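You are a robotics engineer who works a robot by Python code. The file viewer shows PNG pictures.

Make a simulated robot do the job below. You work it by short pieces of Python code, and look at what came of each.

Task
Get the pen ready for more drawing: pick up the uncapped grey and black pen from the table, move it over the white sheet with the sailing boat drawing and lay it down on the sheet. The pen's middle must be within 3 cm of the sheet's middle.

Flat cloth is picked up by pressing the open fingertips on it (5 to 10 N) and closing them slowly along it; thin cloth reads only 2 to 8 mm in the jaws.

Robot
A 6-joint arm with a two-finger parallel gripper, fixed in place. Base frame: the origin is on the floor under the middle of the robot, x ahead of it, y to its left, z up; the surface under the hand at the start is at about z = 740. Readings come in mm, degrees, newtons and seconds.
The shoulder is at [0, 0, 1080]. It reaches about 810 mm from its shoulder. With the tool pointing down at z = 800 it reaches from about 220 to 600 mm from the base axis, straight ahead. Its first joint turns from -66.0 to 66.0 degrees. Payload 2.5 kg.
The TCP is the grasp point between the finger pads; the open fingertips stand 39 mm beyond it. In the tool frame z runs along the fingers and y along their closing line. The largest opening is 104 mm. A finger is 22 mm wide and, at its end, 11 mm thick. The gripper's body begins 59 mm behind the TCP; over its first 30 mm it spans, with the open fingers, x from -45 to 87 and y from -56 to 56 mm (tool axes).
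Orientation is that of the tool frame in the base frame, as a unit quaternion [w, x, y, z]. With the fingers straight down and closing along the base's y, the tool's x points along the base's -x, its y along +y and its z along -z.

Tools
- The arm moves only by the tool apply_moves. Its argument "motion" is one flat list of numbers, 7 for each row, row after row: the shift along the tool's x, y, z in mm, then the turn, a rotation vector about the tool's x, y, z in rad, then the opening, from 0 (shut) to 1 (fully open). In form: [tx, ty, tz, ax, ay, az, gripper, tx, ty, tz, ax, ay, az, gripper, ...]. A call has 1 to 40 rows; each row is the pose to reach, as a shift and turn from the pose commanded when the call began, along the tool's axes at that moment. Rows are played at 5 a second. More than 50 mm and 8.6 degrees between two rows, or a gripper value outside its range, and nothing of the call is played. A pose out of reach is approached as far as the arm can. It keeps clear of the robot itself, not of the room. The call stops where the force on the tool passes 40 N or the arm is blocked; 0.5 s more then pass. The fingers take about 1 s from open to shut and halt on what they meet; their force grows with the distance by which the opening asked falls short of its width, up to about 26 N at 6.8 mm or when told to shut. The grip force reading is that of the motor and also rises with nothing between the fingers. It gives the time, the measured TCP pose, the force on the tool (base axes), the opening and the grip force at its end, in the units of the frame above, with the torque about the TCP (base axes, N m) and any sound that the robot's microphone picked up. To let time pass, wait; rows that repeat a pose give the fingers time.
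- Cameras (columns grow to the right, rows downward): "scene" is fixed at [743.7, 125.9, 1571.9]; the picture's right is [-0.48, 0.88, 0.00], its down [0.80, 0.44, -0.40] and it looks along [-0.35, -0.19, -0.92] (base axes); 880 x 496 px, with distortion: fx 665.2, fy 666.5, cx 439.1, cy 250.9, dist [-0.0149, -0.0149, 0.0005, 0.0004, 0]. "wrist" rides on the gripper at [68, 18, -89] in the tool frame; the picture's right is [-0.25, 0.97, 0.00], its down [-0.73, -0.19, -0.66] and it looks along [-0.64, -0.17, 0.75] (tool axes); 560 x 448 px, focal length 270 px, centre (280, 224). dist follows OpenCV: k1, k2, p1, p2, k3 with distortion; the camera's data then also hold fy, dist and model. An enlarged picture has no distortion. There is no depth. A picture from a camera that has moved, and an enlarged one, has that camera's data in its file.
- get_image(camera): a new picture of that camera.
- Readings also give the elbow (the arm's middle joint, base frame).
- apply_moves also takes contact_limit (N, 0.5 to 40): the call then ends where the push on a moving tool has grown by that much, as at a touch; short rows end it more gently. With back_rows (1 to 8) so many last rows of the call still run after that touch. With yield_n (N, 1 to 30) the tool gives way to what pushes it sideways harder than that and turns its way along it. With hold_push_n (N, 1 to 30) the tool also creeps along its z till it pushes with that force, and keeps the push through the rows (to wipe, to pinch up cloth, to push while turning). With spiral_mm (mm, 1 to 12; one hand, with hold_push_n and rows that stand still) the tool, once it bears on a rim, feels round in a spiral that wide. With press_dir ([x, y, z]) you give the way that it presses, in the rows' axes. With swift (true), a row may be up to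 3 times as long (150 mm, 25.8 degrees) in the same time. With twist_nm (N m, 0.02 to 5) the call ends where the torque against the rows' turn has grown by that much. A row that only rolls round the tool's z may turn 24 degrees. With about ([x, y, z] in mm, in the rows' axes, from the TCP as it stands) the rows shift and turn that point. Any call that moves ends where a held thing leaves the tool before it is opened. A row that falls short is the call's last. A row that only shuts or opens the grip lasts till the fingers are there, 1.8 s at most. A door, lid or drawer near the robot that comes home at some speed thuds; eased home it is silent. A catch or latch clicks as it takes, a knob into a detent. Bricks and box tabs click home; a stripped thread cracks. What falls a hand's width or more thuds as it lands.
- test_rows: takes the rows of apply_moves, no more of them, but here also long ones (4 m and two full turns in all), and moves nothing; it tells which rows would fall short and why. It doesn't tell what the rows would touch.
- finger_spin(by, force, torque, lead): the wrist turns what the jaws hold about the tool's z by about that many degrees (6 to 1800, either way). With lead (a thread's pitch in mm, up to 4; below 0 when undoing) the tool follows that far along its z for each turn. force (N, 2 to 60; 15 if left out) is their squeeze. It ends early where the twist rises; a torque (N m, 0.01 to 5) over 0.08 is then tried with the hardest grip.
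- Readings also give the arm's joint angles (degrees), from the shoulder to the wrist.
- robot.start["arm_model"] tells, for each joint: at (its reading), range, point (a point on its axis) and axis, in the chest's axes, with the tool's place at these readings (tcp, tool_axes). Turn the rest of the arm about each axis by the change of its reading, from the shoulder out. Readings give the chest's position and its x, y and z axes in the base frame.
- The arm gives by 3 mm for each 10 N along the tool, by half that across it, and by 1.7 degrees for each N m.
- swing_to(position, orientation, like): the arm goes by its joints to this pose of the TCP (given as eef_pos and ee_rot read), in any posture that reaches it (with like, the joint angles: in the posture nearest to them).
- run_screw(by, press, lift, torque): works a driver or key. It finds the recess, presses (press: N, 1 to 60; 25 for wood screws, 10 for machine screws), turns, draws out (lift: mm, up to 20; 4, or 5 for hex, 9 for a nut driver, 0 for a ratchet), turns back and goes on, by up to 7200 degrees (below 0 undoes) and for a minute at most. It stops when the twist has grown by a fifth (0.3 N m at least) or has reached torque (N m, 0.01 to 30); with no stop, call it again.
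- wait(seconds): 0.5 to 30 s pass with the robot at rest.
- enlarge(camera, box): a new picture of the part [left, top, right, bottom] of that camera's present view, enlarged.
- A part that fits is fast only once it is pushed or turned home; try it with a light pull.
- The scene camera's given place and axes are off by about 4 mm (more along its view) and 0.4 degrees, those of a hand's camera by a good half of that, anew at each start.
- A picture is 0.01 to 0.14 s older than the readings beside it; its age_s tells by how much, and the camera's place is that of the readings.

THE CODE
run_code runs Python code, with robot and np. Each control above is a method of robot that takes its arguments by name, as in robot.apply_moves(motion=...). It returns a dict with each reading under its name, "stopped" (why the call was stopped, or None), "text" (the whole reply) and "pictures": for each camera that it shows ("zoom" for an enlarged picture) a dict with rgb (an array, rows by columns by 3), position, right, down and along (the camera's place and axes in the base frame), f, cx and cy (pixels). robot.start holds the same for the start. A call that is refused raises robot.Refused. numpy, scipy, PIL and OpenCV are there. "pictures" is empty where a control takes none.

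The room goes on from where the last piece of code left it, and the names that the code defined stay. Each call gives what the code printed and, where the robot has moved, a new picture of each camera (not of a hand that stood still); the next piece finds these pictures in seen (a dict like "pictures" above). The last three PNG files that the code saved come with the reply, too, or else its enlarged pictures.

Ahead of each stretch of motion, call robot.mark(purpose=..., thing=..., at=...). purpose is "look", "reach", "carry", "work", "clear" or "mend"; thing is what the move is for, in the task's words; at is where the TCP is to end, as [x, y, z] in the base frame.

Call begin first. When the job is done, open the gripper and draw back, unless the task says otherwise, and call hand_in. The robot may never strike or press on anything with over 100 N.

Request:
begin()

```text
The code runs in /workdir/runs/start0.
time: 0.0
eef_pos: [389.3, -89.5, 989.7]
ee_rot: [0.001, 0.0, 1.0, 0.0]
ft_force: [0.1, -0.6, 0.0]
wrist_torque: [0.02, 0.01, -0.02]
grip_width: 104.1
grip_force: 0.0
joint angles: [12.9, 28.3, 0.0, 103.7, -14.9, 55.9, -27.8]
elbow: [175.6, -42.0, 1360.1]
chest position: [-0.1, -0.5, 1080.8]
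chest axes: [[1.0, -0.0002, 0.0], [0.0002, 1.0, 0.0], [0.0, 0.0, 1.0]]
at 0 s; pictures: scene, wrist
```

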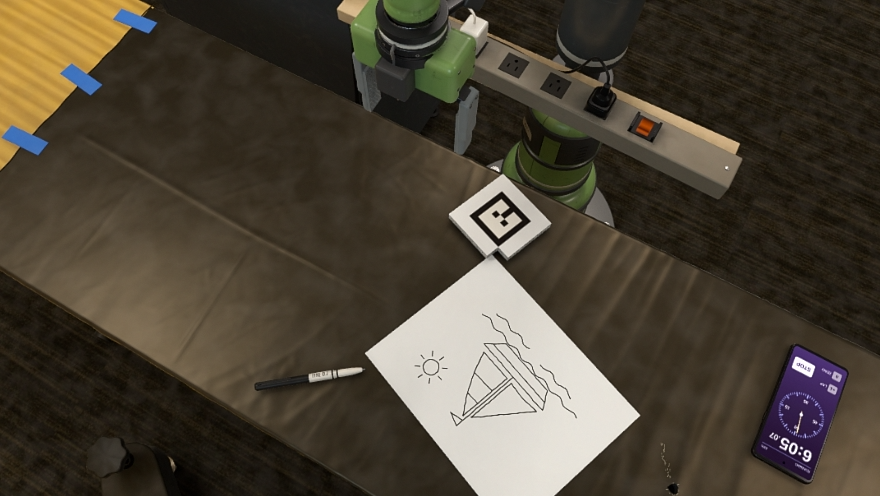

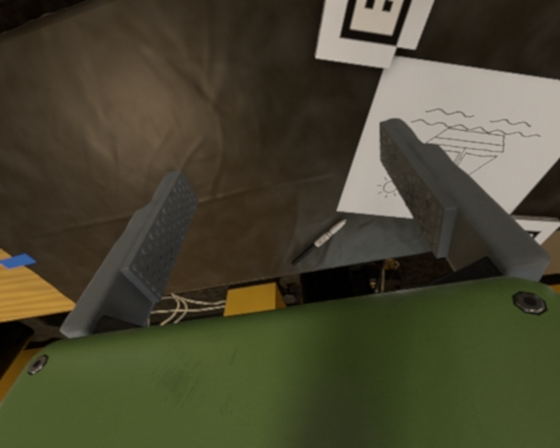

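```python
import cv2
from PIL import Image
S=robot.start
print({k:v for k,v in S.items() if k not in('pictures','text')})
for c,p in S['pictures'].items():
    print(c,{k:v for k,v in p.items() if k!='rgb'})
z=robot.enlarge(camera='scene',box=[235,330,395,420])
z1=z['pictures']['zoom'];print({k:v for k,v in z1.items() if k!='rgb'},z1['rgb'].shape)
z=robot.enlarge(camera='wrist',box=[270,190,380,278])
z2=z['pictures']['zoom'];print({k:v for k,v in z2.items() if k!='rgb'},z2['rgb'].shape)
z=robot.enlarge(camera='wrist',box=[320,40,560,270])
z3=z['pictures']['zoom']
```

```text
{'stopped': None, 'time': 0.0, 'eef_pos': [389.3, -89.5, 989.7], 'ee_rot': [0.001, 0.0, 1.0, 0.0], 'ft_force': [0.1, -0.6, 0.0], 'wrist_torque': [0.02, 0.01, -0.02], 'grip_width': 104.1, 'grip_force': 0.0, 'joint angles': [12.9, 28.3, 0.0, 103.7, -14.9, 55.9, -27.8], 'elbow': [175.6, -42.0, 1360.1], 'chest position': [-0.1, -0.5, 1080.8], 'chest axes': [[1.0, -0.0002, 0.0], [0.0002, 1.0, 0.0], [0.0, 0.0, 1.0]], 'arm_model': {'at': [12.93, 28.31, 0.0, 103.69, -14.89, 55.91, -27.77], 'range': [[-64.0, 64.0], [-84.0, 118.0], [0.0, 0.0], [2.0, 147.0], [-164.0, 164.0], [-164.0, 164.0], [-172.0, 172.0]], 'point': [[0.0, 0.0, -115.0], [0.0, 0.0, 0.0], [45.8, -10.5, 87.2], [176.0, -40.4, 277.6], [256.4, -58.9, 240.1], [389.4, -89.4, 117.3], [389.5, -89.4, 53.3]], 'axis': [[0.0, 0.0, -1.0], [0.2237, 0.9747, 0.0], [0.0, 0.0, 0.0], [0.2237, 0.9747, 0.0], [0.7244, -0.1663, -0.669], [0.4044, 0.7658, -0.5], [0.0018, -0.0007, -1.0]], 'slides': [False, False, False, False, False, False, False], 'tcp': [389.8, -89.5, -91.2], 'tool_axes': [[-1.0, 0.0, -0.0018], [0.0, 1.0, -0.0007], [0.0018, -0.0007, -1.0]]}}
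scene {'position': array([ 743.7,  125.9, 1571.9]), 'right': array([-0.4841,  0.875 ,  0.    ]), 'down': array([ 0.8037,  0.4446, -0.3955]), 'along': array([-0.3461, -0.1915, -0.9185]), 'f': 665.2, 'cx': 439.1, 'cy': 250.9, 'fy': 666.5, 'dist': array([-0.0149, -0.0149,  0.0005,  0.0004,  0.    ]), 'model': 'radial', 'age_s': 0.096}
wrist {'position': array([ 322.2,  -71.4, 1076.6]), 'right': array([ 2.549e-01,  9.669e-01, -6.000e-04]), 'down': array([ 0.7279, -0.1916,  0.6584]), 'along': array([ 0.6366, -0.1682, -0.7527]), 'f': 270.3, 'cx': 280.0, 'cy': 224.0, 'age_s': 0.125}
{'position': array([ 743.7,  125.9, 1571.9]), 'right': array([-0.4841,  0.875 ,  0.    ]), 'down': array([ 0.8037,  0.4446, -0.3955]), 'along': array([-0.3461, -0.1915, -0.9185]), 'f': 3643.9, 'cx': 1121.4, 'cy': -431.1, 'age_s': 0.096} (497, 880, 3)
{'position': array([ 322.2,  -71.4, 1076.6]), 'right': array([ 2.549e-01,  9.669e-01, -6.000e-04]), 'down': array([ 0.7279, -0.1916,  0.6584]), 'along': array([ 0.6366, -0.1682, -0.7527]), 'f': 1376.1, 'cx': 50.9, 'cy': 173.1, 'age_s': 0.125} (448, 560, 3)
at 0 s; pictures: 002_zoom.png, 003_zoom.png, 004_zoom.png
```

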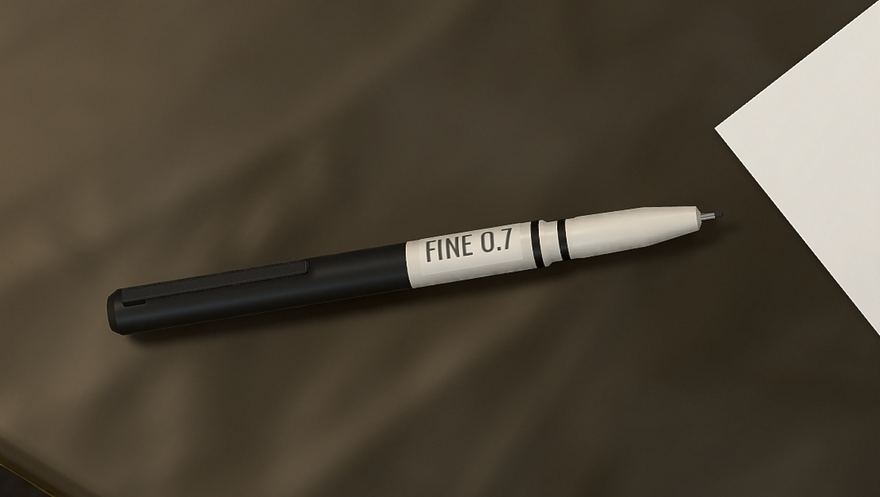

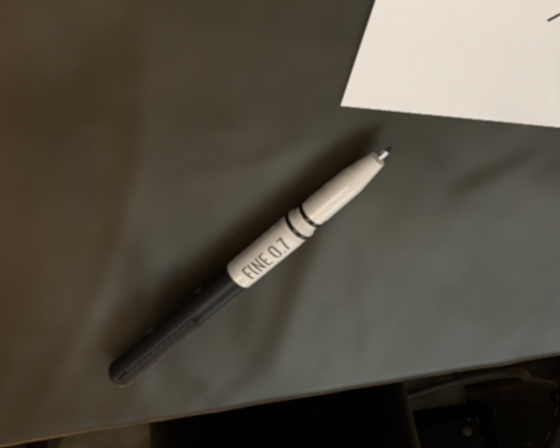

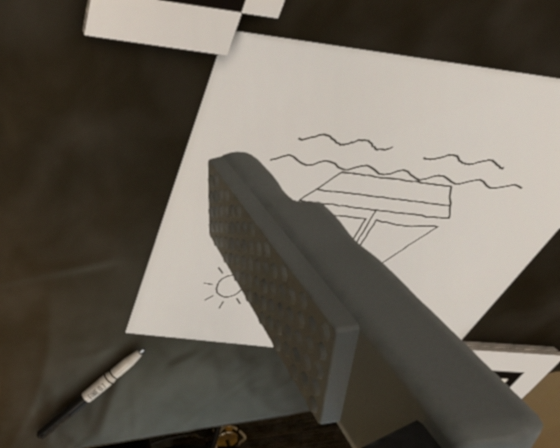

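```python
def ray(p,u,v):
    if 'dist' in p:
        K=np.array([[p['f'],0,p['cx']],[0,p['fy'],p['cy']],[0,0,1]])
        x,y=cv2.undistortPoints(np.array([[[u,v]]],float),K,np.array(p['dist']))[0,0]
    else:
        x,y=(u-p['cx'])/p['f'],(v-p['cy'])/p['f']
    d=np.array(p['along'])+x*np.array(p['right'])+y*np.array(p['down'])
    return np.array(p['position'],float),d/np.linalg.norm(d)
def onz(p,u,v,z):
    o,d=ray(p,u,v);return o+d*(z-o[2])/d[2]
def tri(*rs):
    A=np.zeros((3,3));b=np.zeros(3)
    for o,d in rs:
        M=np.eye(3)-np.outer(d,d);A+=M;b+=M@o
    X=np.linalg.solve(A,b)
    return X,[round(float(np.linalg.norm(np.cross(X-o,d))),1) for o,d in rs]
np.set_printoptions(precision=1,suppress=True)
sc=S['pictures']['scene'];wr=S['pictures']['wrist']
print('tip',tri(ray(z1,722,215),ray(z2,391,148)))
print('end',tri(ray(z1,109,312),ray(z2,114,379)))
print('joint',tri(ray(z1,409,265),ray(z2,237,276)))
print('corner',tri(ray(z1,715,128),ray(z2,341,105)))
print('corner top',tri(ray(sc,494,255),ray(wr,397,56)))
for n,(u,v) in dict(a=(365.5,353.5),b=(493,255),c=(640,415)).items(): print(n,onz(sc,u,v,740))
print(onz(sc,477,495,740),onz(sc,553,495,740))
print(onz(z1,722,215,745),onz(z1,109,312,745))
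z=robot.enlarge(camera='scene',box=[350,240,670,496]);z4=z['pictures']['zoom'];print(z4['rgb'].shape)
z=robot.enlarge(camera='scene',box=[620,426,740,496])
```

```text
tip (array([617.4, -43.5, 749.5]), [4.2, 4.2])
end (array([ 704.1, -152.6,  748.5]), [4.7, 4.7])
joint (array([662. , -99.6, 748.9]), [4.2, 4.2])
corner (array([600.1, -56.4, 745.1]), [4.3, 4.3])
corner top (array([404.8,  26.2, 758.7]), [4.0, 4.0])
a [600.4 -60.9 740. ]
b [400.1  19.4 740. ]
c [502.7 275.7 740. ]
[682.  142.7 740. ] [638.8 221.2 740. ]
[617.8 -48.6 745. ] [ 704.2 -158.7  745. ]
(497, 880, 3)
at 0 s; pictures: 005_zoom.png, 006_zoom.png
```

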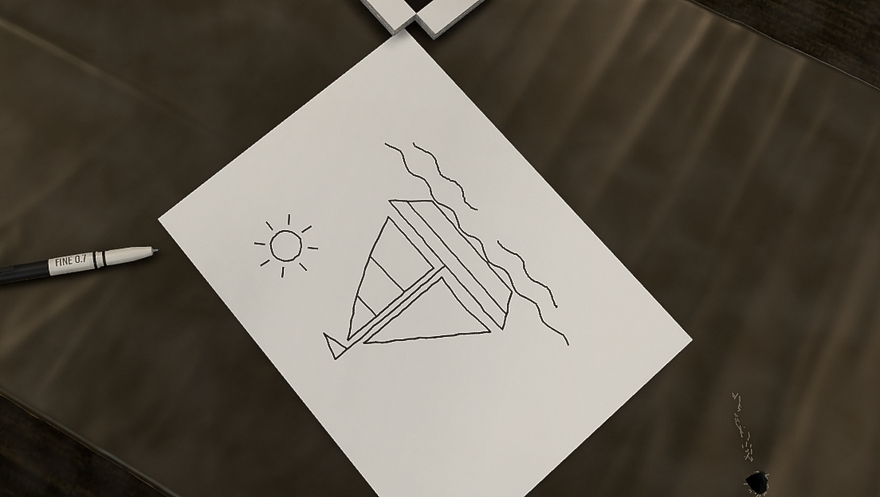

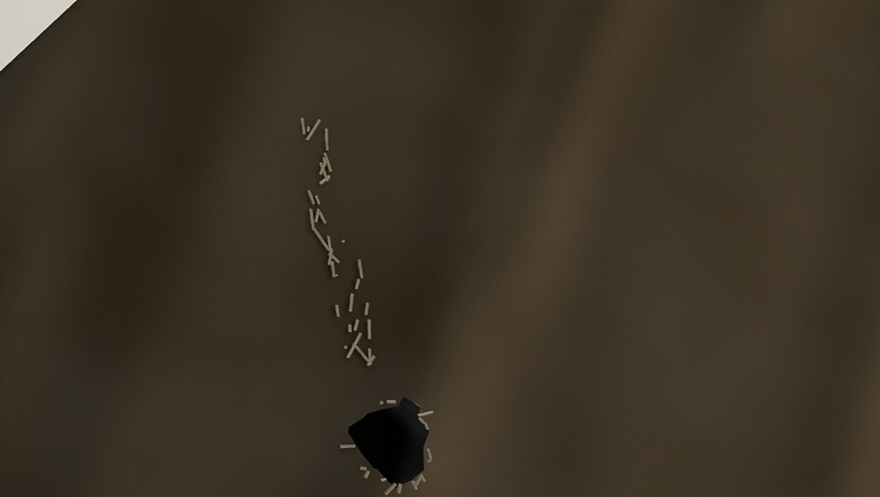

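```python
from scipy.spatial.transform import Rotation as Rot, Slerp
def Rq(q): return Rot.from_quat([q[1],q[2],q[3],q[0]])
def ori(yaw,tilt,side=0):
    # yaw: base heading of -tool x ; tilt: fingers lean toward -tool x
    R0=Rot.from_matrix(np.diag([-1.,1,-1]))
    return Rot.from_euler('z',yaw,degrees=True)*R0*Rot.from_euler('x',side,degrees=True)*Rot.from_euler('y',-tilt,degrees=True)
def row(p0,R0,p,R,g):
    return list(R0.inv().apply(np.array(p)-p0))+list((R0.inv()*R).as_rotvec())+[g]
P0=np.array(S['eef_pos']);R0=Rq(S['ee_rot'])
yaw=np.degrees(np.arctan2(-109.5,86.5));print(yaw)
for t in (0,15,20,25,30,35,40):
    R=ori(yaw,t);zt=R.apply([0,0,1])
    p=np.array([661,-99,746])-zt*31
    r=robot.test_rows(motion=[float(v) for v in row(P0,R0,p+[0,0,70],R,.4)+row(P0,R0,p,R,.4)])
    print(t,zt.round(2).tolist(),p,r['text'])
```

```text
-51.69287535783409
0 [0.0, 0.0, -1.0] [661. -99. 777.] would fall short: row 1, 2 (row 1: the arm is stretched; short by 73.0 mm and 12.0 degrees; no clear posture reaches the last pose from here)
15 [0.16, -0.2, -0.97] [656.  -92.7 775.9] would fall short: row 1, 2 (row 1: the arm is stretched; short by 28.0 mm and 5.0 degrees; no clear posture reaches the last pose from here; it does with the tool turned by [-4.0, -29.0, 6.0] degrees about the base axes)
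20 [0.21, -0.27, -0.94] [654.4 -90.7 775.1] would fall short: row 1, 2 (row 1: the arm is stretched; short by 13.0 mm and 2.0 degrees; no clear posture reaches the last pose from here; it does with the tool turned by [-4.0, -29.0, 7.0] degrees about the base axes)
25 [0.26, -0.33, -0.91] [652.9 -88.7 774.1] would fall short: row 2 (row 2: the arm is stretched; short by 36.0 mm and 0.0 degrees; no clear posture reaches the last pose from here; it does with the tool turned by [17.0, -21.0, 13.0] degrees about the base axes)
30 [0.31, -0.39, -0.87] [651.4 -86.8 772.8] every row is in reach
35 [0.36, -0.45, -0.82] [650.  -85.  771.4] every row is in reach
40 [0.4, -0.5, -0.77] [648.6 -83.4 769.7] every row is in reach
at 0 s; pictures: scene, wrist
```

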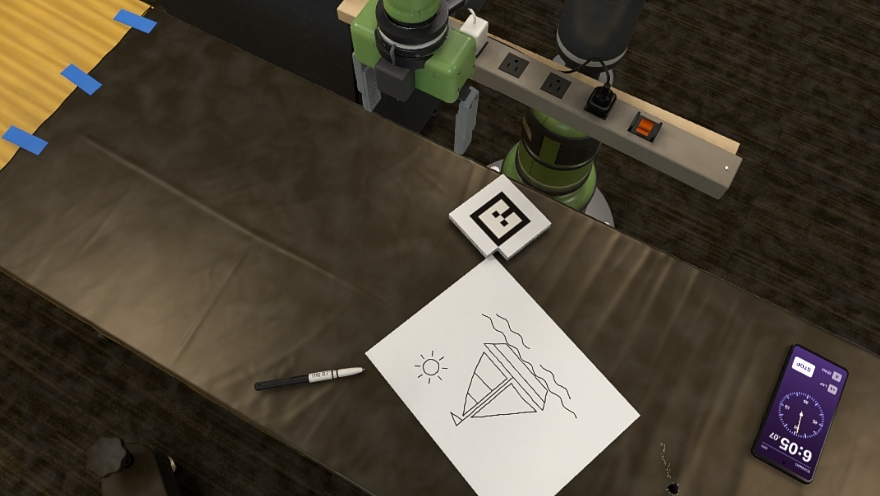

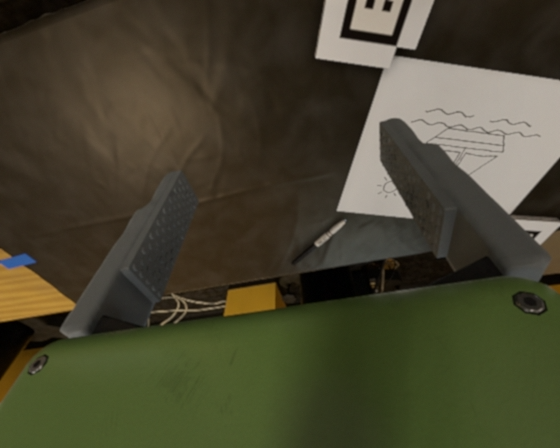

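```python
za=robot.enlarge(camera='wrist',box=[360,105,470,193])['pictures']['zoom']
zb=robot.enlarge(camera='wrist',box=[110,160,220,248])['pictures']['zoom']
zc=robot.enlarge(camera='scene',box=[420,70,510,165])['pictures']['zoom']
def tooly(p,u,v,y,P=P0,R=R0):
    o,d=ray(p,u,v);o=R.inv().apply(o-P);d=R.inv().apply(d)
    return o+d*(y-o[1])/d[1]
for uv in [(380,124),(381,161),(437,256),(444,208)]: print(uv,tooly(wr,*uv,52))
for uv in [(180,172),(198,202),(160,299),(127,268)]: print(uv,tooly(wr,*uv,-52))
```

```text
(380, 124) [ 7.1 52.  42.8]
(381, 161) [-13.   52.   42.4]
(437, 256) [-12.6  52.  -25.1]
(444, 208) [  8.   52.  -24.4]
(180, 172) [  9.5 -52.   39.1]
(198, 202) [-11.4 -52.   39.8]
(160, 299) [-11.1 -52.  -25.5]
(127, 268) [  9.7 -52.  -26.3]
at 0 s; pictures: 015_zoom.png, 016_zoom.png, 017_zoom.png
```

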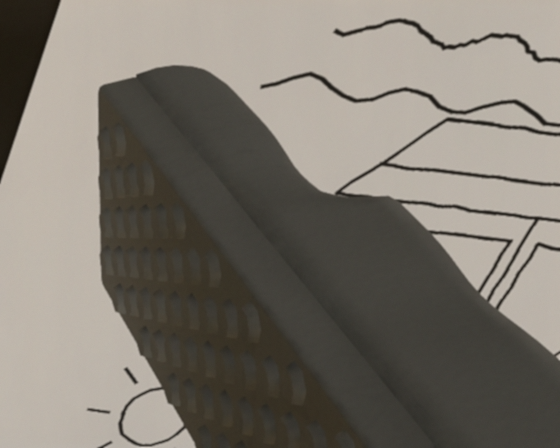

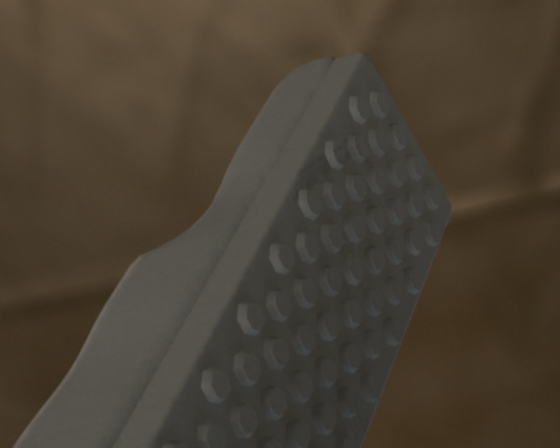

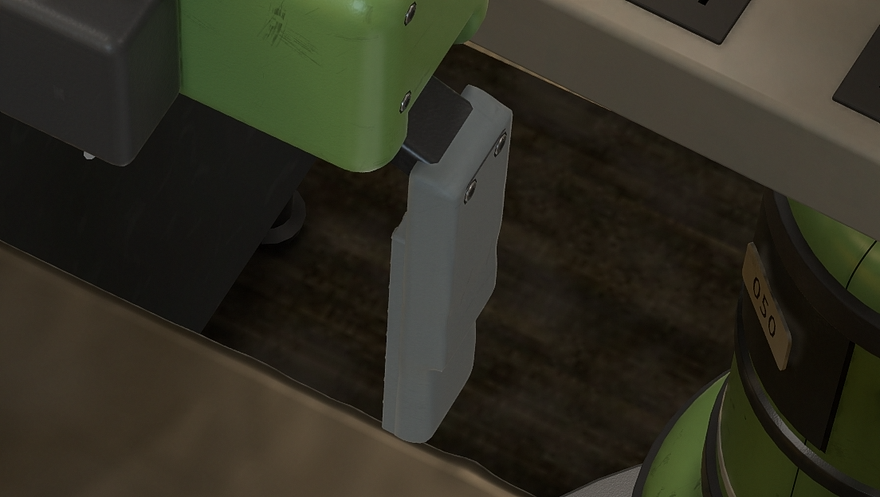

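```python
TILT=33
cmdP,cmdR,cmdG=P0.copy(),R0,1.0
def play(poses,test=False,**kw):
    global cmdP,cmdR,cmdG
    m=[]
    for p,R,g in poses: m+=[float(v) for v in row(cmdP,cmdR,p,R,g)]
    if test: return robot.test_rows(motion=m)
    r=robot.apply_moves(motion=m,**kw)
    if r['stopped']: cmdP,cmdR=np.array(r['eef_pos']),Rq(r['ee_rot'])
    else: cmdP,cmdR=np.array(poses[-1][0],float),poses[-1][1]
    cmdG=poses[-1][2]
    return r
def bez(pts,s):
    pts=[np.array(p,float) for p in pts]
    while len(pts)>1: pts=[a*(1-s)+b*s for a,b in zip(pts,pts[1:])]
    return pts[0]
def path(ctrl,R1,g1,n):
    sl=Slerp([0,1],Rot.concatenate([cmdR,R1]));out=[]
    for i in range(1,n+1):
        u=i/n;s=u*u*(3-2*u)
        out.append((bez([cmdP]+ctrl,s),sl(s),cmdG+(g1-cmdG)*s))
    return out
Rg=ori(yaw,TILT);zt=Rg.apply([0,0,1])
corner=Rg.apply([11,0,39]);print(corner)
u=np.array([np.cos(np.radians(yaw)),np.sin(np.radians(yaw)),0])
G=np.array([662,-98.5,742])-corner-2*u
PRE=G-zt*55
print(G,PRE)
ps=path([PRE-zt*110,PRE],Rg,0.35,14)
t=play(ps+[(G-[0,0,5]+[6,0,0],Rg,.35)],test=True);print(t['text'])
if 'every row' in t['text']:
    robot.mark(purpose='reach',thing='grey and black pen',at=[float(v) for v in G])
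    r=play(ps);print(r['text'])
```

```text
[  7.4  -9.4 -38.7]
[653.3 -87.5 780.7] [634.7 -64.  826.8]
every row is in reach
time: 3.4
eef_pos: [635.8, -65.4, 826.1]
ee_rot: [0.257, 0.417, 0.863, -0.124]
ft_force: [0.4, 0.4, 0.4]
wrist_torque: [-0.01, -0.03, -0.03]
grip_width: 37.2
grip_force: 0.1
joint angles: [-2.4, 76.5, 0.0, 48.0, -53.9, 49.1, 68.9]
elbow: [328.6, 16.4, 1132.2]
joints allow a turn about the tool's z of: [100.0, -240.0]
chest position: [-0.1, -0.5, 1080.8]
chest axes: [[1.0, 0.0, 0.0], [0.0, 1.0, 0.0], [0.0, 0.0, 1.0]]
at 3 s; pictures: scene, wrist
```

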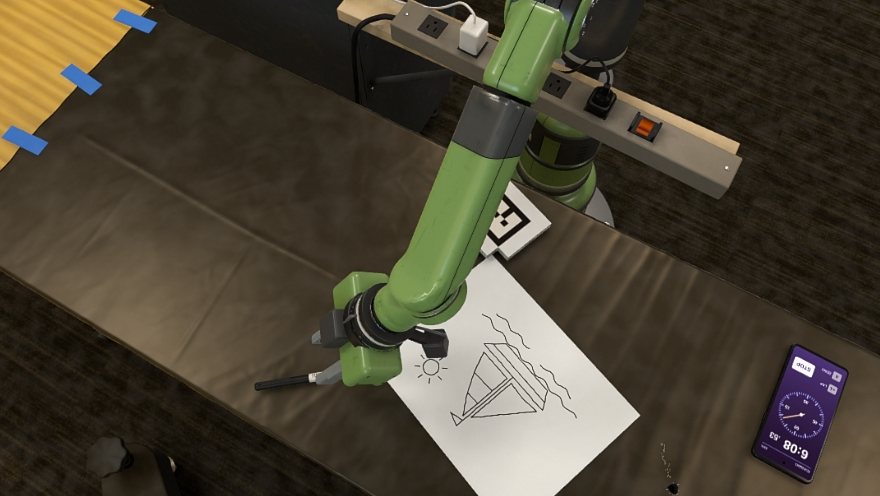

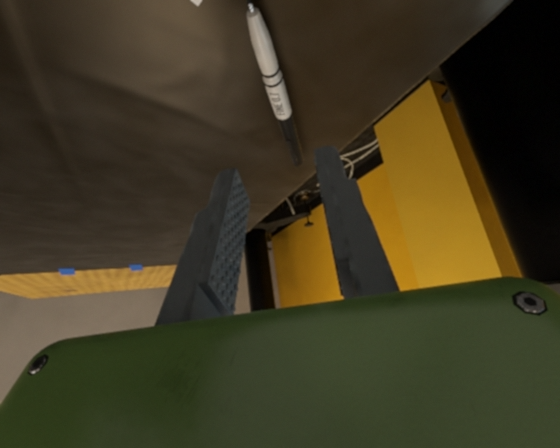

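```python
w2=seen['wrist'];P1=np.array(r['eef_pos']);R1=Rq(r['ee_rot'])
zd=robot.enlarge(camera='wrist',box=[180,0,300,96])['pictures']['zoom']
ze=robot.enlarge(camera='wrist',box=[210,100,350,212])['pictures']['zoom']
Image.fromarray(zd['rgb']).save('a.png')
Image.fromarray((255*(ze['rgb']/255.)**0.6).astype('uint8')).save('b.png')
zf=robot.enlarge(camera='scene',box=[235,310,395,400])['pictures']['zoom']
Image.fromarray(zf['rgb']).save('c.png')
```

```text
at 3 s; pictures: a.png, b.png, c.png
```

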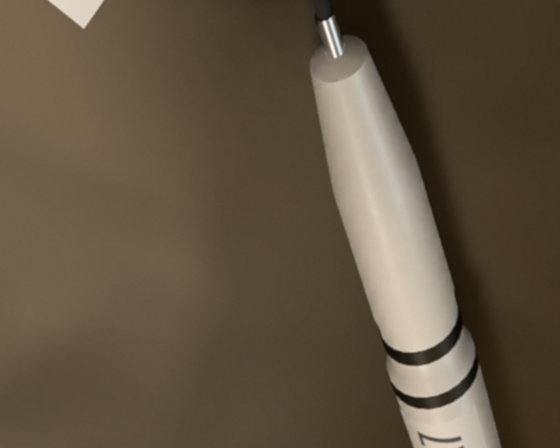

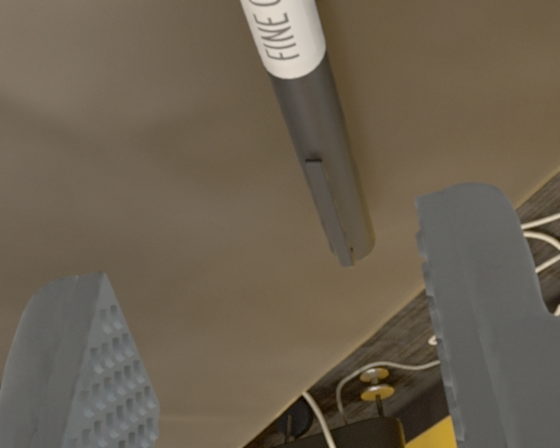

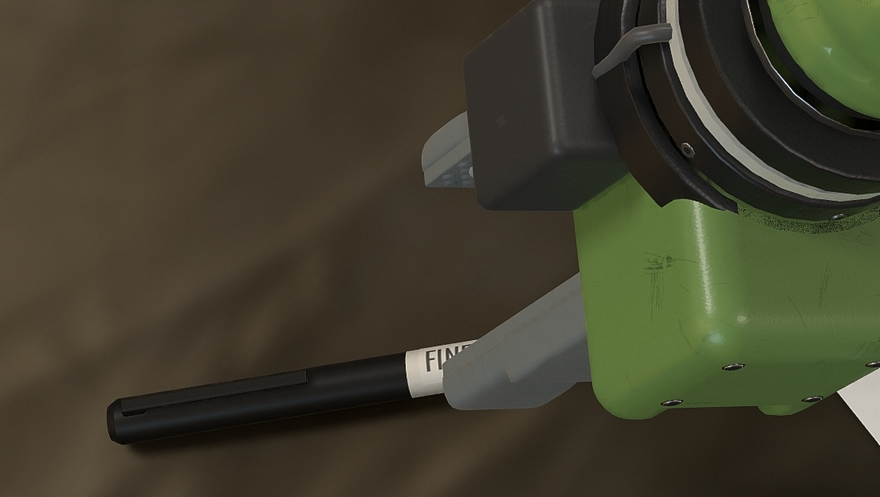

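```python
print('sheet corner ww',tri(ray(zd,84,28),ray(z2,341,105)),'ws',tri(ray(zd,84,28),ray(z1,715,128)))
print('nose ww',tri(ray(zd,338,57),ray(z2,379,160)),'ws',tri(ray(zd,338,57),ray(z1,698,218)))
print('joint ww',tri(ray(ze,295,53),ray(z2,239,274)),'ws',tri(ray(ze,295,53),ray(z1,412,265)))
print('end ww',tri(ray(ze,353,241),ray(z2,119,375)),'ws',tri(ray(ze,353,241),ray(z1,120,311)))
print('fingers',tooly(ze,104,272,-18.6,P1,R1),tooly(ze,159,405,-18.6,P1,R1))
print('open   ',tooly(zb,363,54,-52),tooly(zb,452,207,-52))
def proj(p,X):
    d=np.array(X)-p['position'];z=d@p['along']
    return np.array([p['cx']+p['f']*(d@p['right'])/z,p['cy']+p['f']*(d@p['down'])/z])
for y in(-18.6,18.6):
    for x in(-11,11):
        X=P1+R1.apply([x,y,39]);print(x,y,X,proj(zf,X),proj(ze,X))
X=P1+R1.apply([-11,-18.6,39]);print('scene offset',X-onz(zf,426,186,X[2]))
print(tri(ray(zf,426,186),ray(ze,159,405)))
```

```text
sheet corner ww (array([604.6, -52.1, 737.9]), [0.2, 0.2]) ws (array([602.5, -60.7, 730.6]), [4.8, 4.8])
nose ww (array([625.2, -43.2, 743.4]), [0.0, 0.0]) ws (array([623.6, -49.9, 740.1]), [5.2, 5.2])
joint ww (array([666.3, -95.3, 742.9]), [0.5, 0.5]) ws (array([ 665.1, -101.5,  742. ]), [4.9, 4.9])
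end ww (array([ 707.4, -147. ,  742.5]), [0.1, 0.1]) ws (array([ 706.3, -154. ,  741.5]), [5.1, 5.1])
fingers [ 11.7 -18.6  28.3] [ -8.8 -18.6  28.3]
open    [  9.2 -52.   41.1] [-11.6 -52.   41.4]
-11 -18.6 [ 640.2 -100.9  799.5] [435.9 239.9] [170.2 372.2]
11 -18.6 [628.8 -86.4 787.4] [529.  240.3] [116.1 235.1]
-11 18.6 [669.4 -77.8 799.5] [451.8 409.1] [430.2 314.7]
11 18.6 [657.9 -63.3 787.4] [546.5 406.9] [400.8 165.2]
scene offset [9.  8.5 0. ]
(array([ 635.6, -105.6,  804.5]), [4.1, 4.1])
at 3 s; pictures: none, as the robot has not moved
```

```python
def toolx(p,u,v,x,P,R):
    o,d=ray(p,u,v);o=R.inv().apply(o-P);d=R.inv().apply(d)
    return o+d*(x-o[0])/d[0]
for x in (9.5,10.5,11):
    print(x,'open',toolx(zb,363,54,x,P0,R0),toolx(za,100,87,x,P0,R0),toolx(zb,452,207,-x,P0,R0),toolx(za,102,280,-x,P0,R0))
    print(x,'now ',toolx(ze,104,272,x,P1,R1),toolx(ze,417,199,x,P1,R1),toolx(ze,159,405,-x,P1,R1))
for p,P,R in((wr,P0,R0),(w2,P1,R1),(ze,P1,R1)):
    print(R.inv().apply(p['position']-P),[np.round(R.inv().apply(p[k]),3).tolist() for k in('right','down','along')])
```

```text
9.5 open [  9.5 -51.7  40.4] [ 9.5 51.  39.7] [ -9.5 -50.1  37.9] [-9.5 50.4 37.9]
9.5 now  [  9.5 -20.   32.7] [ 9.5 19.7 32.2] [ -9.5 -18.9  29.3]
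10.5 open [ 10.5 -50.4  38.2] [10.5 50.5 37.5] [-10.5 -51.   39.6] [-10.5  50.8  39.5]
10.5 now  [ 10.5 -19.4  30.7] [10.5 19.7 30.2] [-10.5 -19.4  30.8]
11 open [ 11.  -49.8  37.1] [11.  50.2 36.4] [-11.  -51.4  40.4] [-11.   51.   40.3]
11 now  [ 11.  -19.1  29.7] [11.  19.7 29.2] [-11.  -19.6  31.5]
[ 66.9  18.1 -87. ] [[-0.255, 0.967, 0.001], [-0.729, -0.192, -0.657], [-0.635, -0.168, 0.754]]
[ 69.5  18.3 -88.2] [[-0.253, 0.968, -0.001], [-0.73, -0.192, -0.656], [-0.635, -0.165, 0.755]]
[ 69.5  18.3 -88.2] [[-0.253, 0.968, -0.001], [-0.73, -0.192, -0.656], [-0.635, -0.165, 0.755]]
at 3 s; pictures: none, as the robot has not moved
```

```python
PEN=np.array([665.8,-94.5,743.])
G1=np.array([PEN[0],PEN[1],742.5])-Rg.apply([10.5,0,27.5])
print(G1)
ps=path([G1],Rg,0.2,6)
t=play(ps+[(G1+zt*20,Rg,.2)],test=True);print(t['text'])
if 'every row' in t['text']:
    robot.mark(purpose='reach',thing='grey and black pen',at=[float(v) for v in G1+zt*8])
    r=play(ps);print(r['text'])
    P2=np.array(r['eef_pos']);R2=Rq(r['ee_rot'])
    zg=robot.enlarge(camera='wrist',box=[210,110,350,222])['pictures']['zoom']
    Image.fromarray((255*(zg['rgb']/255.)**0.6).astype('uint8')).save('b.png')
    zh=robot.enlarge(camera='scene',box=[235,330,395,420])['pictures']['zoom']
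    Image.fromarray(zh['rgb']).save('c.png')
```

```text
[662.  -89.7 771.3]
would fall short: row 6, 7 (row 6: the arm is stretched; short by 6.0 mm and 0.0 degrees; no clear posture reaches the last pose from here; it does with the tool turned by [-6.0, -27.0, 12.0] degrees about the base axes)
at 3 s; pictures: scene, wrist
```

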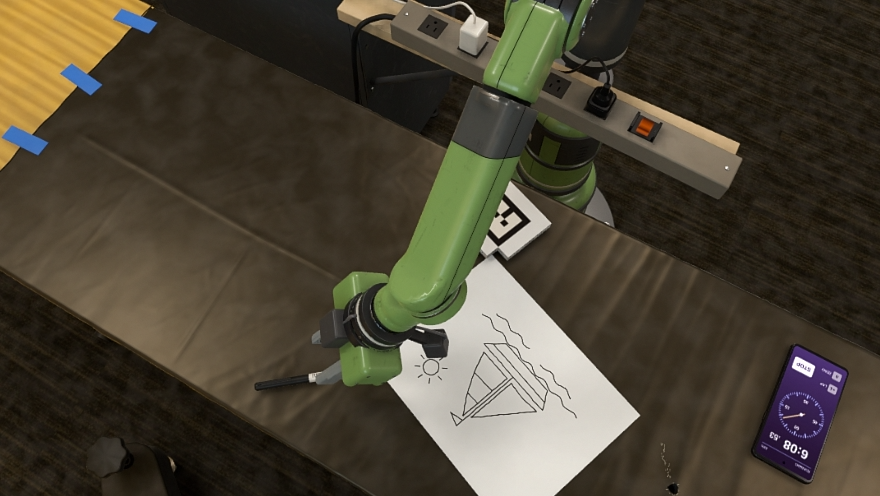

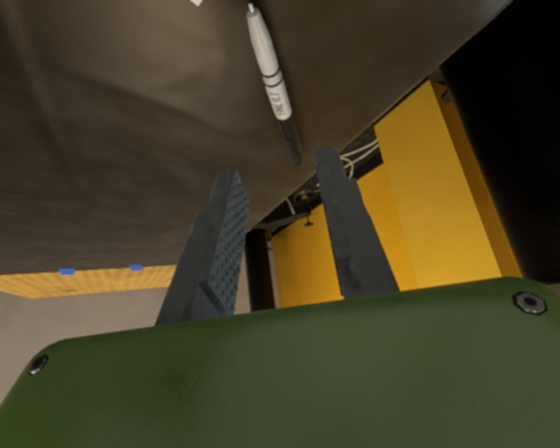

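```python
AM=S['arm_model']
def fk(q):
    T=np.eye(4)
    for a0,a,pt,ax in zip(AM['at'],q,AM['point'],AM['axis']):
        ax=np.array(ax)
        if not ax.any(): continue
        Rm=Rot.from_rotvec(ax/np.linalg.norm(ax)*np.radians(a-a0)).as_matrix()
        M=np.eye(4);M[:3,:3]=Rm;M[:3,3]=np.array(pt)-Rm@pt;T=T@M
    return T[:3,:3]@AM['tcp']+T[:3,3]+[0,0,1080],Rot.from_matrix(T[:3,:3]@np.array(AM['tool_axes']).T)
print(fk(r['joint angles'])[0])
print('pad back',toolx(w2,198,284,10.5,P1,R1), 'open', toolx(wr,127,268,10.5,P0,R0))
for tl in (35,37,39,41,43):
  for side in (0,4):
    R=Rot.from_rotvec(u*np.radians(side))*ori(yaw,tl);res=[]
    for L in (24,20,16,12):
        p=np.array([PEN[0],PEN[1],738.])-R.apply([10.5,0,L])
        tx=robot.test_rows(motion=[float(v) for v in row(cmdP,cmdR,p,R,.2)])['text']
        res.append('ok' if 'every' in tx else tx.split('short by')[1][:8])
    print(tl,side,np.round(R.apply([0,0,1]),2).tolist(),res)
zi=robot.enlarge(camera='wrist',box=[140,130,420,354])['pictures']['zoom']
Image.fromarray((255*(zi['rgb']/255.)**0.55).astype('uint8')).save('a.png')
Image.fromarray((255*(wr['rgb']/255.)**0.55).astype('uint8')).resize((1120,896)).save('b.png')
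```

```text
[636.1 -65.3 825.6]
pad back [ 10.5 -22.7 -38.2] open [ 10.5 -51.  -27.2]
35 0 [0.36, -0.45, -0.82] [' 6.0 mm ', ' 10.0 mm', ' 14.0 mm', ' 18.0 mm']
35 4 [0.4, -0.41, -0.82] ['ok', 'ok', 'ok', 'ok']
37 0 [0.37, -0.47, -0.8] ['ok', ' 5.0 mm ', ' 9.0 mm ', ' 13.0 mm']
37 4 [0.42, -0.44, -0.8] ['ok', 'ok', 'ok', 'ok']
39 0 [0.39, -0.49, -0.78] ['ok', 'ok', ' 4.0 mm ', ' 9.0 mm ']
39 4 [0.43, -0.46, -0.78] ['ok', 'ok', 'ok', 'ok']
41 0 [0.41, -0.51, -0.75] ['ok', 'ok', 'ok', ' 4.0 mm ']
41 4 [0.45, -0.48, -0.75] ['ok', 'ok', 'ok', 'ok']
43 0 [0.42, -0.54, -0.73] ['ok', 'ok', 'ok', 'ok']
43 4 [0.46, -0.5, -0.73] ['ok', 'ok', 'ok', 'ok']
at 3 s; pictures: scene, wrist, a.png, b.png
```

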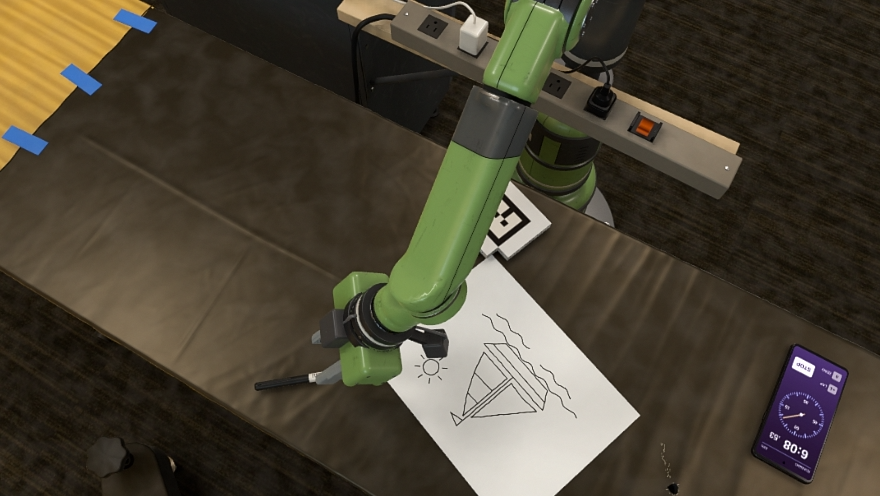

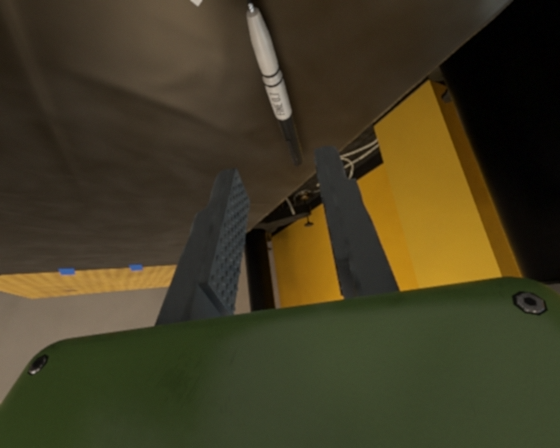

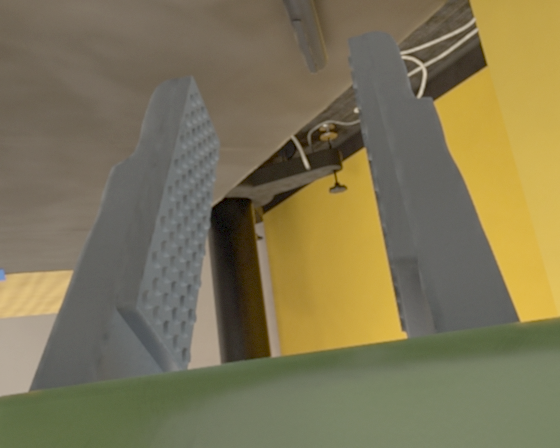

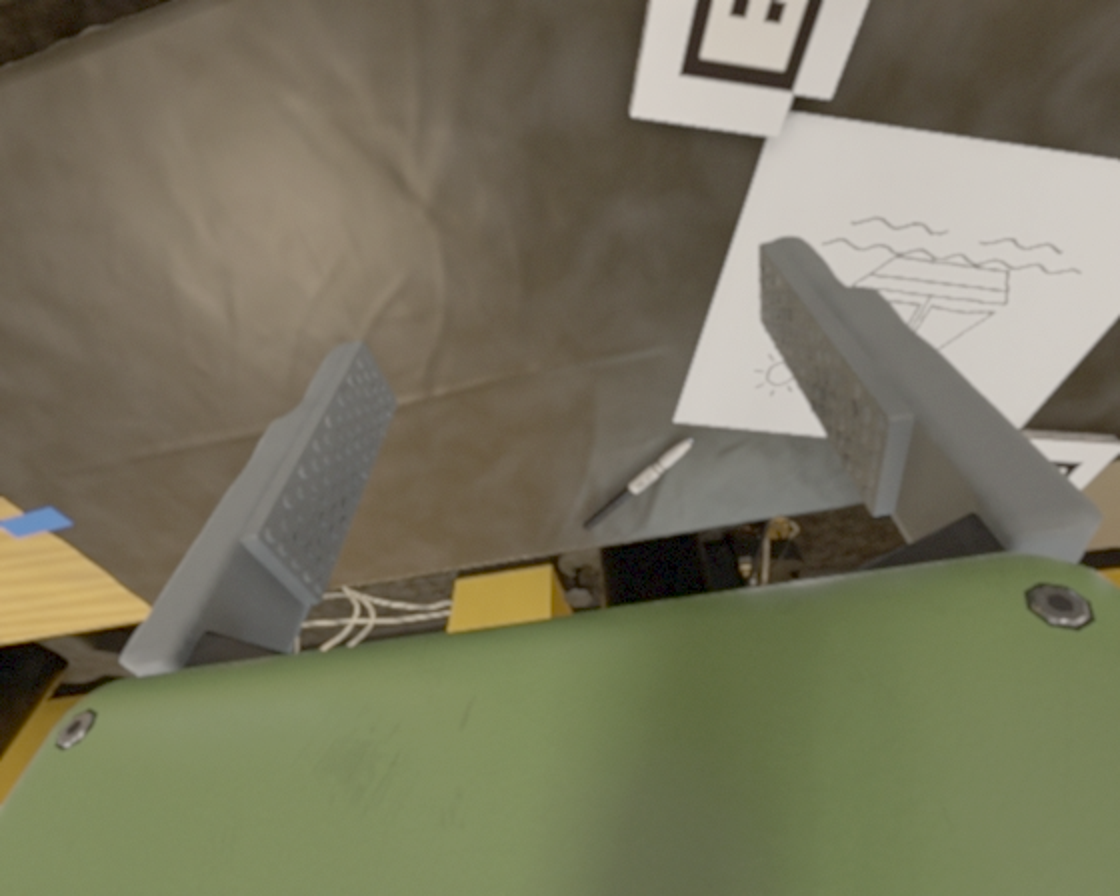

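```python
tipz=lambda w:39-0.18*(104-w)
Rg=Rot.from_rotvec(u*np.radians(2))*ori(yaw,37);zt=Rg.apply([0,0,1])
G1=np.array([PEN[0],PEN[1],745.])-u*2-Rg.apply([10.5,0,tipz(21)])
print(G1)
ps=path([G1+[0,0,15]-u*5,G1],Rg,0.2,6)
t=play(ps+[(G1+[1,-1,-13],Rg,.2)],test=True);print(t['text'])
if 'every row' in t['text']:
    robot.mark(purpose='reach',thing='grey and black pen',at=[float(v) for v in G1-[0,0,7]])
    r=play(ps);print(r['text'])
    P2=np.array(r['eef_pos']);R2=Rq(r['ee_rot'])
    zg=robot.enlarge(camera='wrist',box=[210,110,350,222])['pictures']['zoom']
    Image.fromarray((255*(zg['rgb']/255.)**0.6).astype('uint8')).save('b.png')
    zh=robot.enlarge(camera='scene',box=[235,330,395,420])['pictures']['zoom']
    Image.fromarray(zh['rgb']).save('c.png')
```

```text
[660.1 -88.7 770.5]
every row is in reach
time: 5.1
eef_pos: [661.9, -87.8, 769.1]
ee_rot: [0.292, 0.418, 0.851, -0.125]
ft_force: [0.3, 0.3, -0.3]
wrist_torque: [-0.03, -0.04, -0.02]
grip_width: 20.4
grip_force: 0.0
joint angles: [-0.7, 92.7, 0.0, 25.2, -54.9, 51.5, 65.2]
elbow: [327.5, 2.3, 1038.8]
joints allow a turn about the tool's z of: [100.0, -240.0]
chest position: [-0.1, -0.5, 1080.8]
chest axes: [[1.0, 0.0, 0.0], [0.0, 1.0, 0.0], [0.0, 0.0, 1.0]]
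at 5 s; pictures: scene, wrist, b.png, c.png
```

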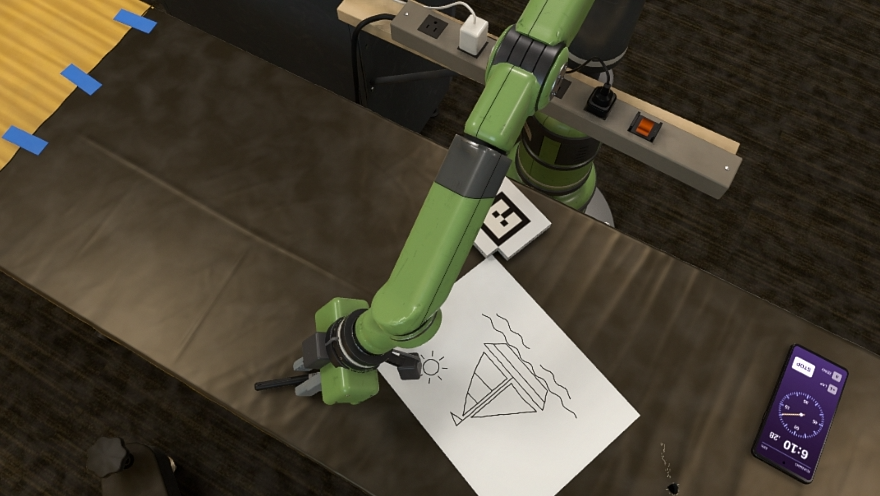

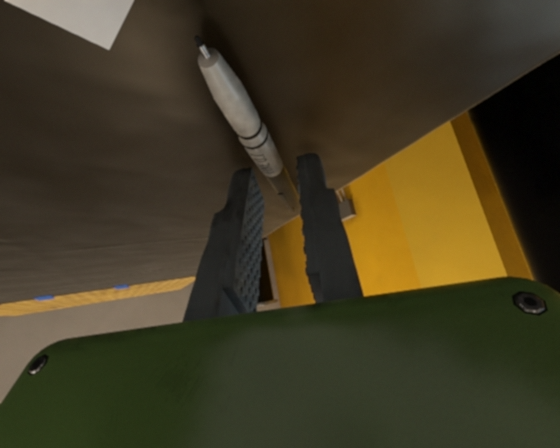

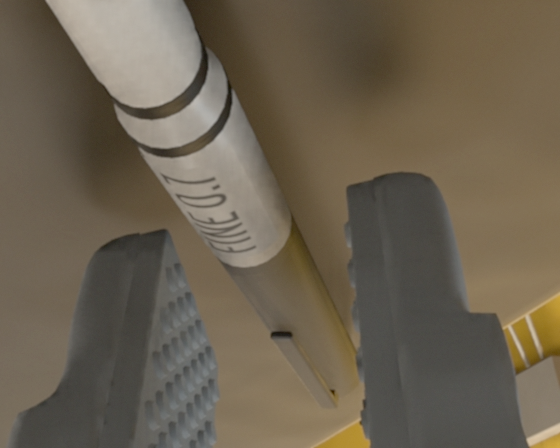

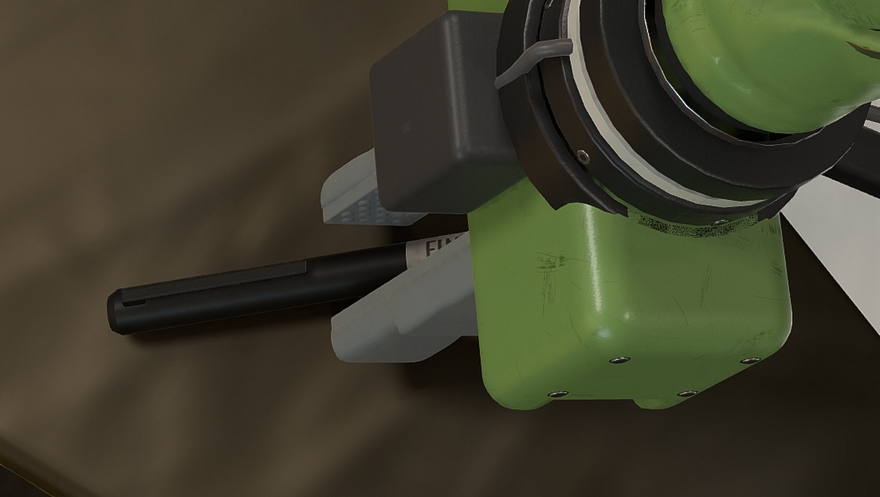

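```python
w3=seen['wrist']
Pc=zg['position']-R2.apply([68,18,-89]);print('tcp by camera',Pc)
fl=toolx(zg,167,230,10.4,Pc,R2);fr=toolx(zg,348,186,10.4,Pc,R2);fb=toolx(zg,217,365,-10.4,Pc,R2)
print(fl,fr,fb,Pc+R2.apply(fl),Pc+R2.apply(fr))
print('joint',tri(ray(zg,252,227),ray(ze,295,53),ray(z2,239,274)),tri(ray(zg,252,227),ray(ze,295,53)))
print('corner',tri(ray(w3,109,50),ray(zd,84,28),ray(z2,341,105)),tri(ray(w3,109,50),ray(zd,84,28)))
print('nose',tri(ray(w3,208,57),ray(zd,338,57)))
```

```text
tcp by camera [662.1 -87.4 766.7]
[ 10.4 -10.6  23.6] [10.4 11.  23.8] [-10.4 -10.9  24.6] [658.  -98.1 741.3] [675.  -84.8 741.8]
joint (array([667.1, -95.4, 742.1]), [0.6, 0.8, 0.6]) (array([669.1, -98.6, 740.2]), [0.4, 0.4])
corner (array([605.2, -52.2, 737.1]), [0.5, 0.6, 0.3]) (array([605.4, -54.8, 734. ]), [0.0, 0.0])
nose (array([627.1, -46.4, 738.2]), [0.1, 0.1])
at 5 s; pictures: none, as the robot has not moved
```

```python
ps=[(G1-[0,0,d],Rg,0.2) for d in (2,3.7,5,6)]
r=play(ps,contact_limit=2.5);print(r['text'])
w=r['pictures']['wrist'];print(w['position']-Rq(r['ee_rot']).apply([68,18,-89]))
zg2=robot.enlarge(camera='wrist',box=[210,110,350,222])['pictures']['zoom']
Image.fromarray((255*(zg2['rgb']/255.)**0.6).astype('uint8')).save('b.png')
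```

```text
time: 6.2
eef_pos: [662.1, -87.2, 767.7]
ee_rot: [0.292, 0.418, 0.851, -0.126]
ft_force: [0.0, -0.5, 0.3]
wrist_torque: [0.01, -0.03, 0.01]
grip_width: 20.4
grip_force: 0.0
joint angles: [-0.7, 93.1, 0.0, 24.7, -54.9, 51.7, 65.0]
elbow: [325.3, 5.1, 1034.1]
joints allow a turn about the tool's z of: [100.0, -240.0]
chest position: [-0.1, -0.5, 1080.8]
chest axes: [[1.0, 0.0, 0.0], [0.0, 1.0, 0.0], [0.0, 0.0, 1.0]]
stopped in row 3: the force on the tool changed by as much as was asked; the commanded pose now lies on the row's line, as far along as the tool got
Traceback (most recent call last):
  File "code13", line 4, in <module>
    w=r['pictures']['wrist'];print(w['position']-Rq(r['ee_rot']).apply([68,18,-89]))
      ~~~~~~~~~~~~~^^^^^^^^^
KeyError: 'wrist'
at 6 s; pictures: scene, wrist
```

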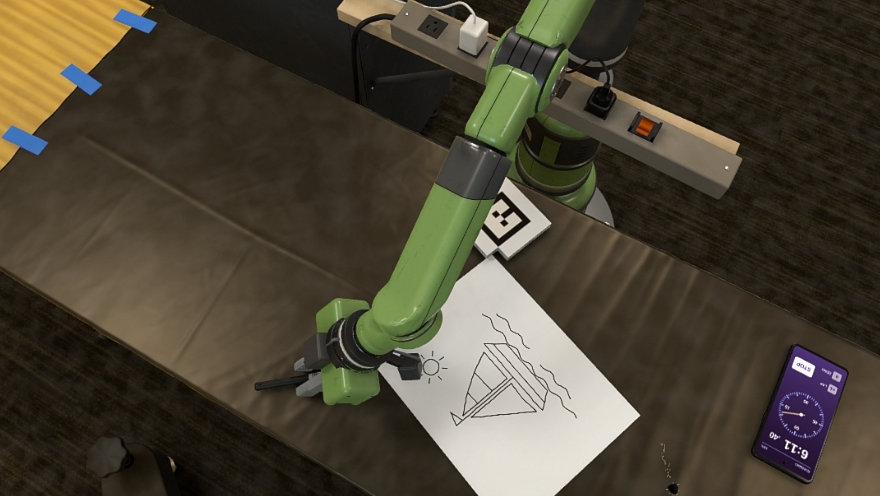

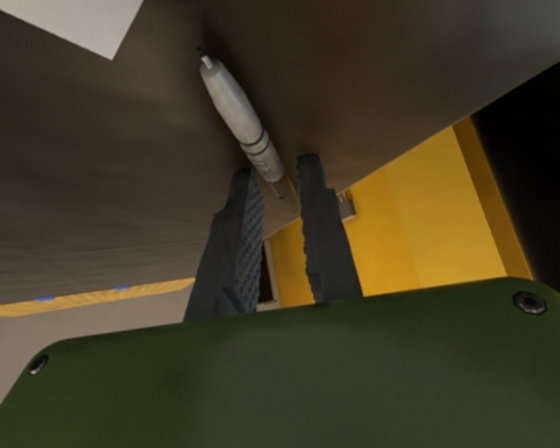

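```python
P3=np.array(r['eef_pos']);R3=Rq(r['ee_rot'])
zg2=robot.enlarge(camera='wrist',box=[210,110,350,222])['pictures']['zoom']
print(zg2['position']-R3.apply([68,18,-89]),fk(r['joint angles'])[0])
Image.fromarray((255*(zg2['rgb']/255.)**0.6).astype('uint8')).resize((1120,896)).save('b.png')
zh2=robot.enlarge(camera='scene',box=[235,330,395,420])['pictures']['zoom']
Image.fromarray((255*(zh2['rgb']/255.)**0.7).astype('uint8')).save('c.png')
```

```text
[661.8 -87.2 765.1] [661.5 -88.1 766.7]
at 6 s; pictures: b.png, c.png
```

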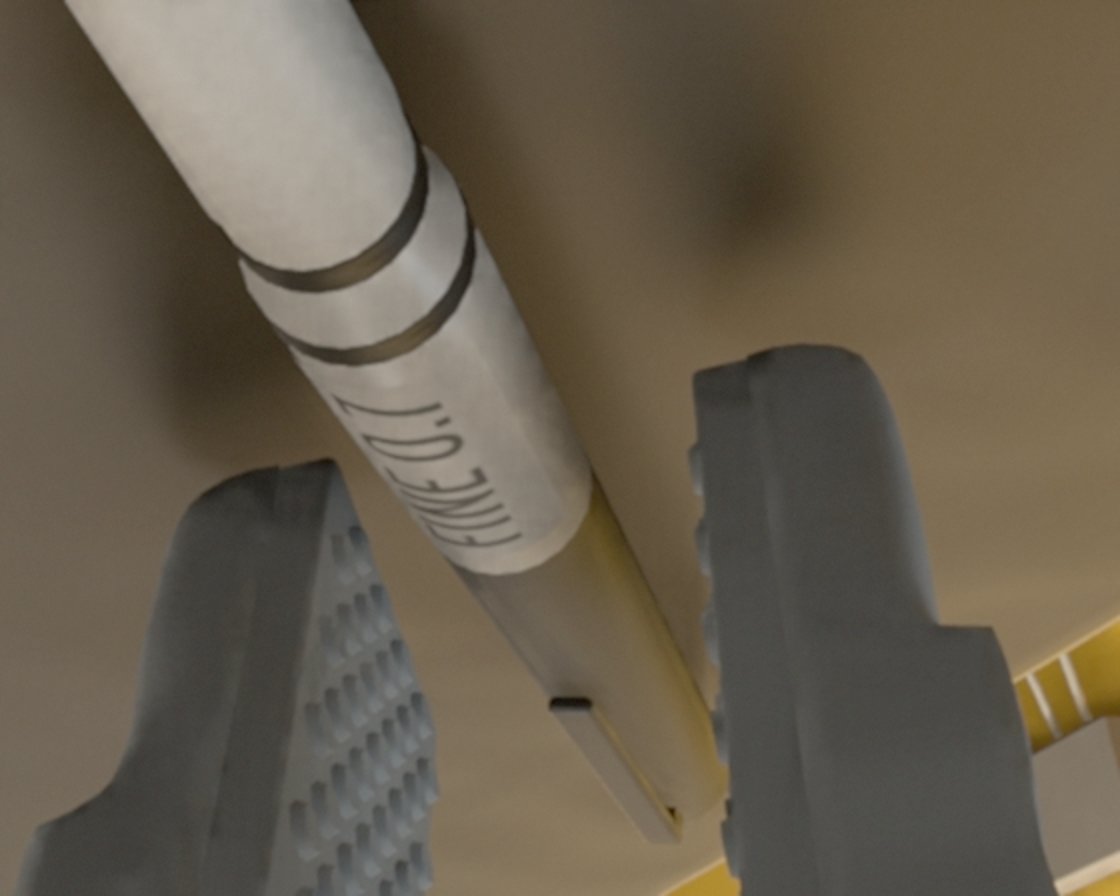

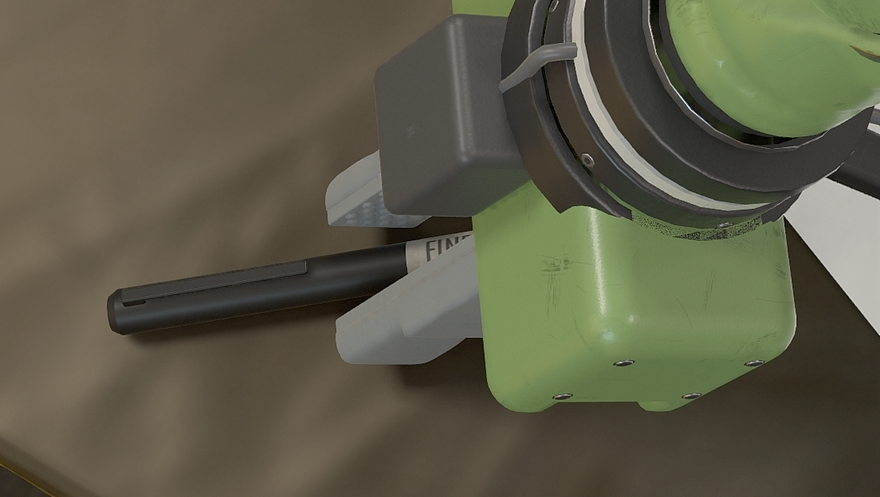

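```python
Pc=zg2['position']-R3.apply([68,18,-89])
fl=Pc+R3.apply(toolx(zg2,166.5,230,10.4,Pc,R3));fr=Pc+R3.apply(toolx(zg2,348,186,10.4,Pc,R3));print(fl,fr)
def ringc(p,a,b,D):
    o,d1=ray(p,*a);_,d2=ray(p,*b);ang=np.arccos(d1@d2);d=(d1+d2);d/=np.linalg.norm(d)
    return o+d*D/2/np.sin(ang/2)
o,d1=ray(z1,406,242);_,d2=ray(z1,412,288.5);print('D',np.arccos(d1@d2)*np.linalg.norm(o-PEN))
for D in(10,10.3,10.6): print(D,ringc(zg2,(226,281),(296,236),D),ringc(ze,(266,68),(327,50),D))
print(tri(ray(zg2,261,258),ray(ze,296,59)),tri(ray(zg2,261,258),ray(ze,296,59),ray(z2,239,274)))
print(tri(ray(seen['wrist'],112,60),ray(zd,84,28)))
```

```text
[657.8 -97.8 739.8] [674.8 -84.5 740.3]
D 10.553147631929345
10 [669.3 -97.4 743.3] [664.3 -91.8 747.8]
10.3 [ 671.1 -100.6  741.7] [666.7 -95.4 744.4]
10.6 [ 672.9 -103.8  740.1] [669.1 -99.  741. ]
(array([667.4, -95.4, 744.2]), [0.7, 0.7]) (array([666.8, -95.3, 743.8]), [1.3, 0.6, 1.5])
(array([605.5, -53.9, 735.7]), [0.4, 0.4])
at 6 s; pictures: none, as the robot has not moved
```

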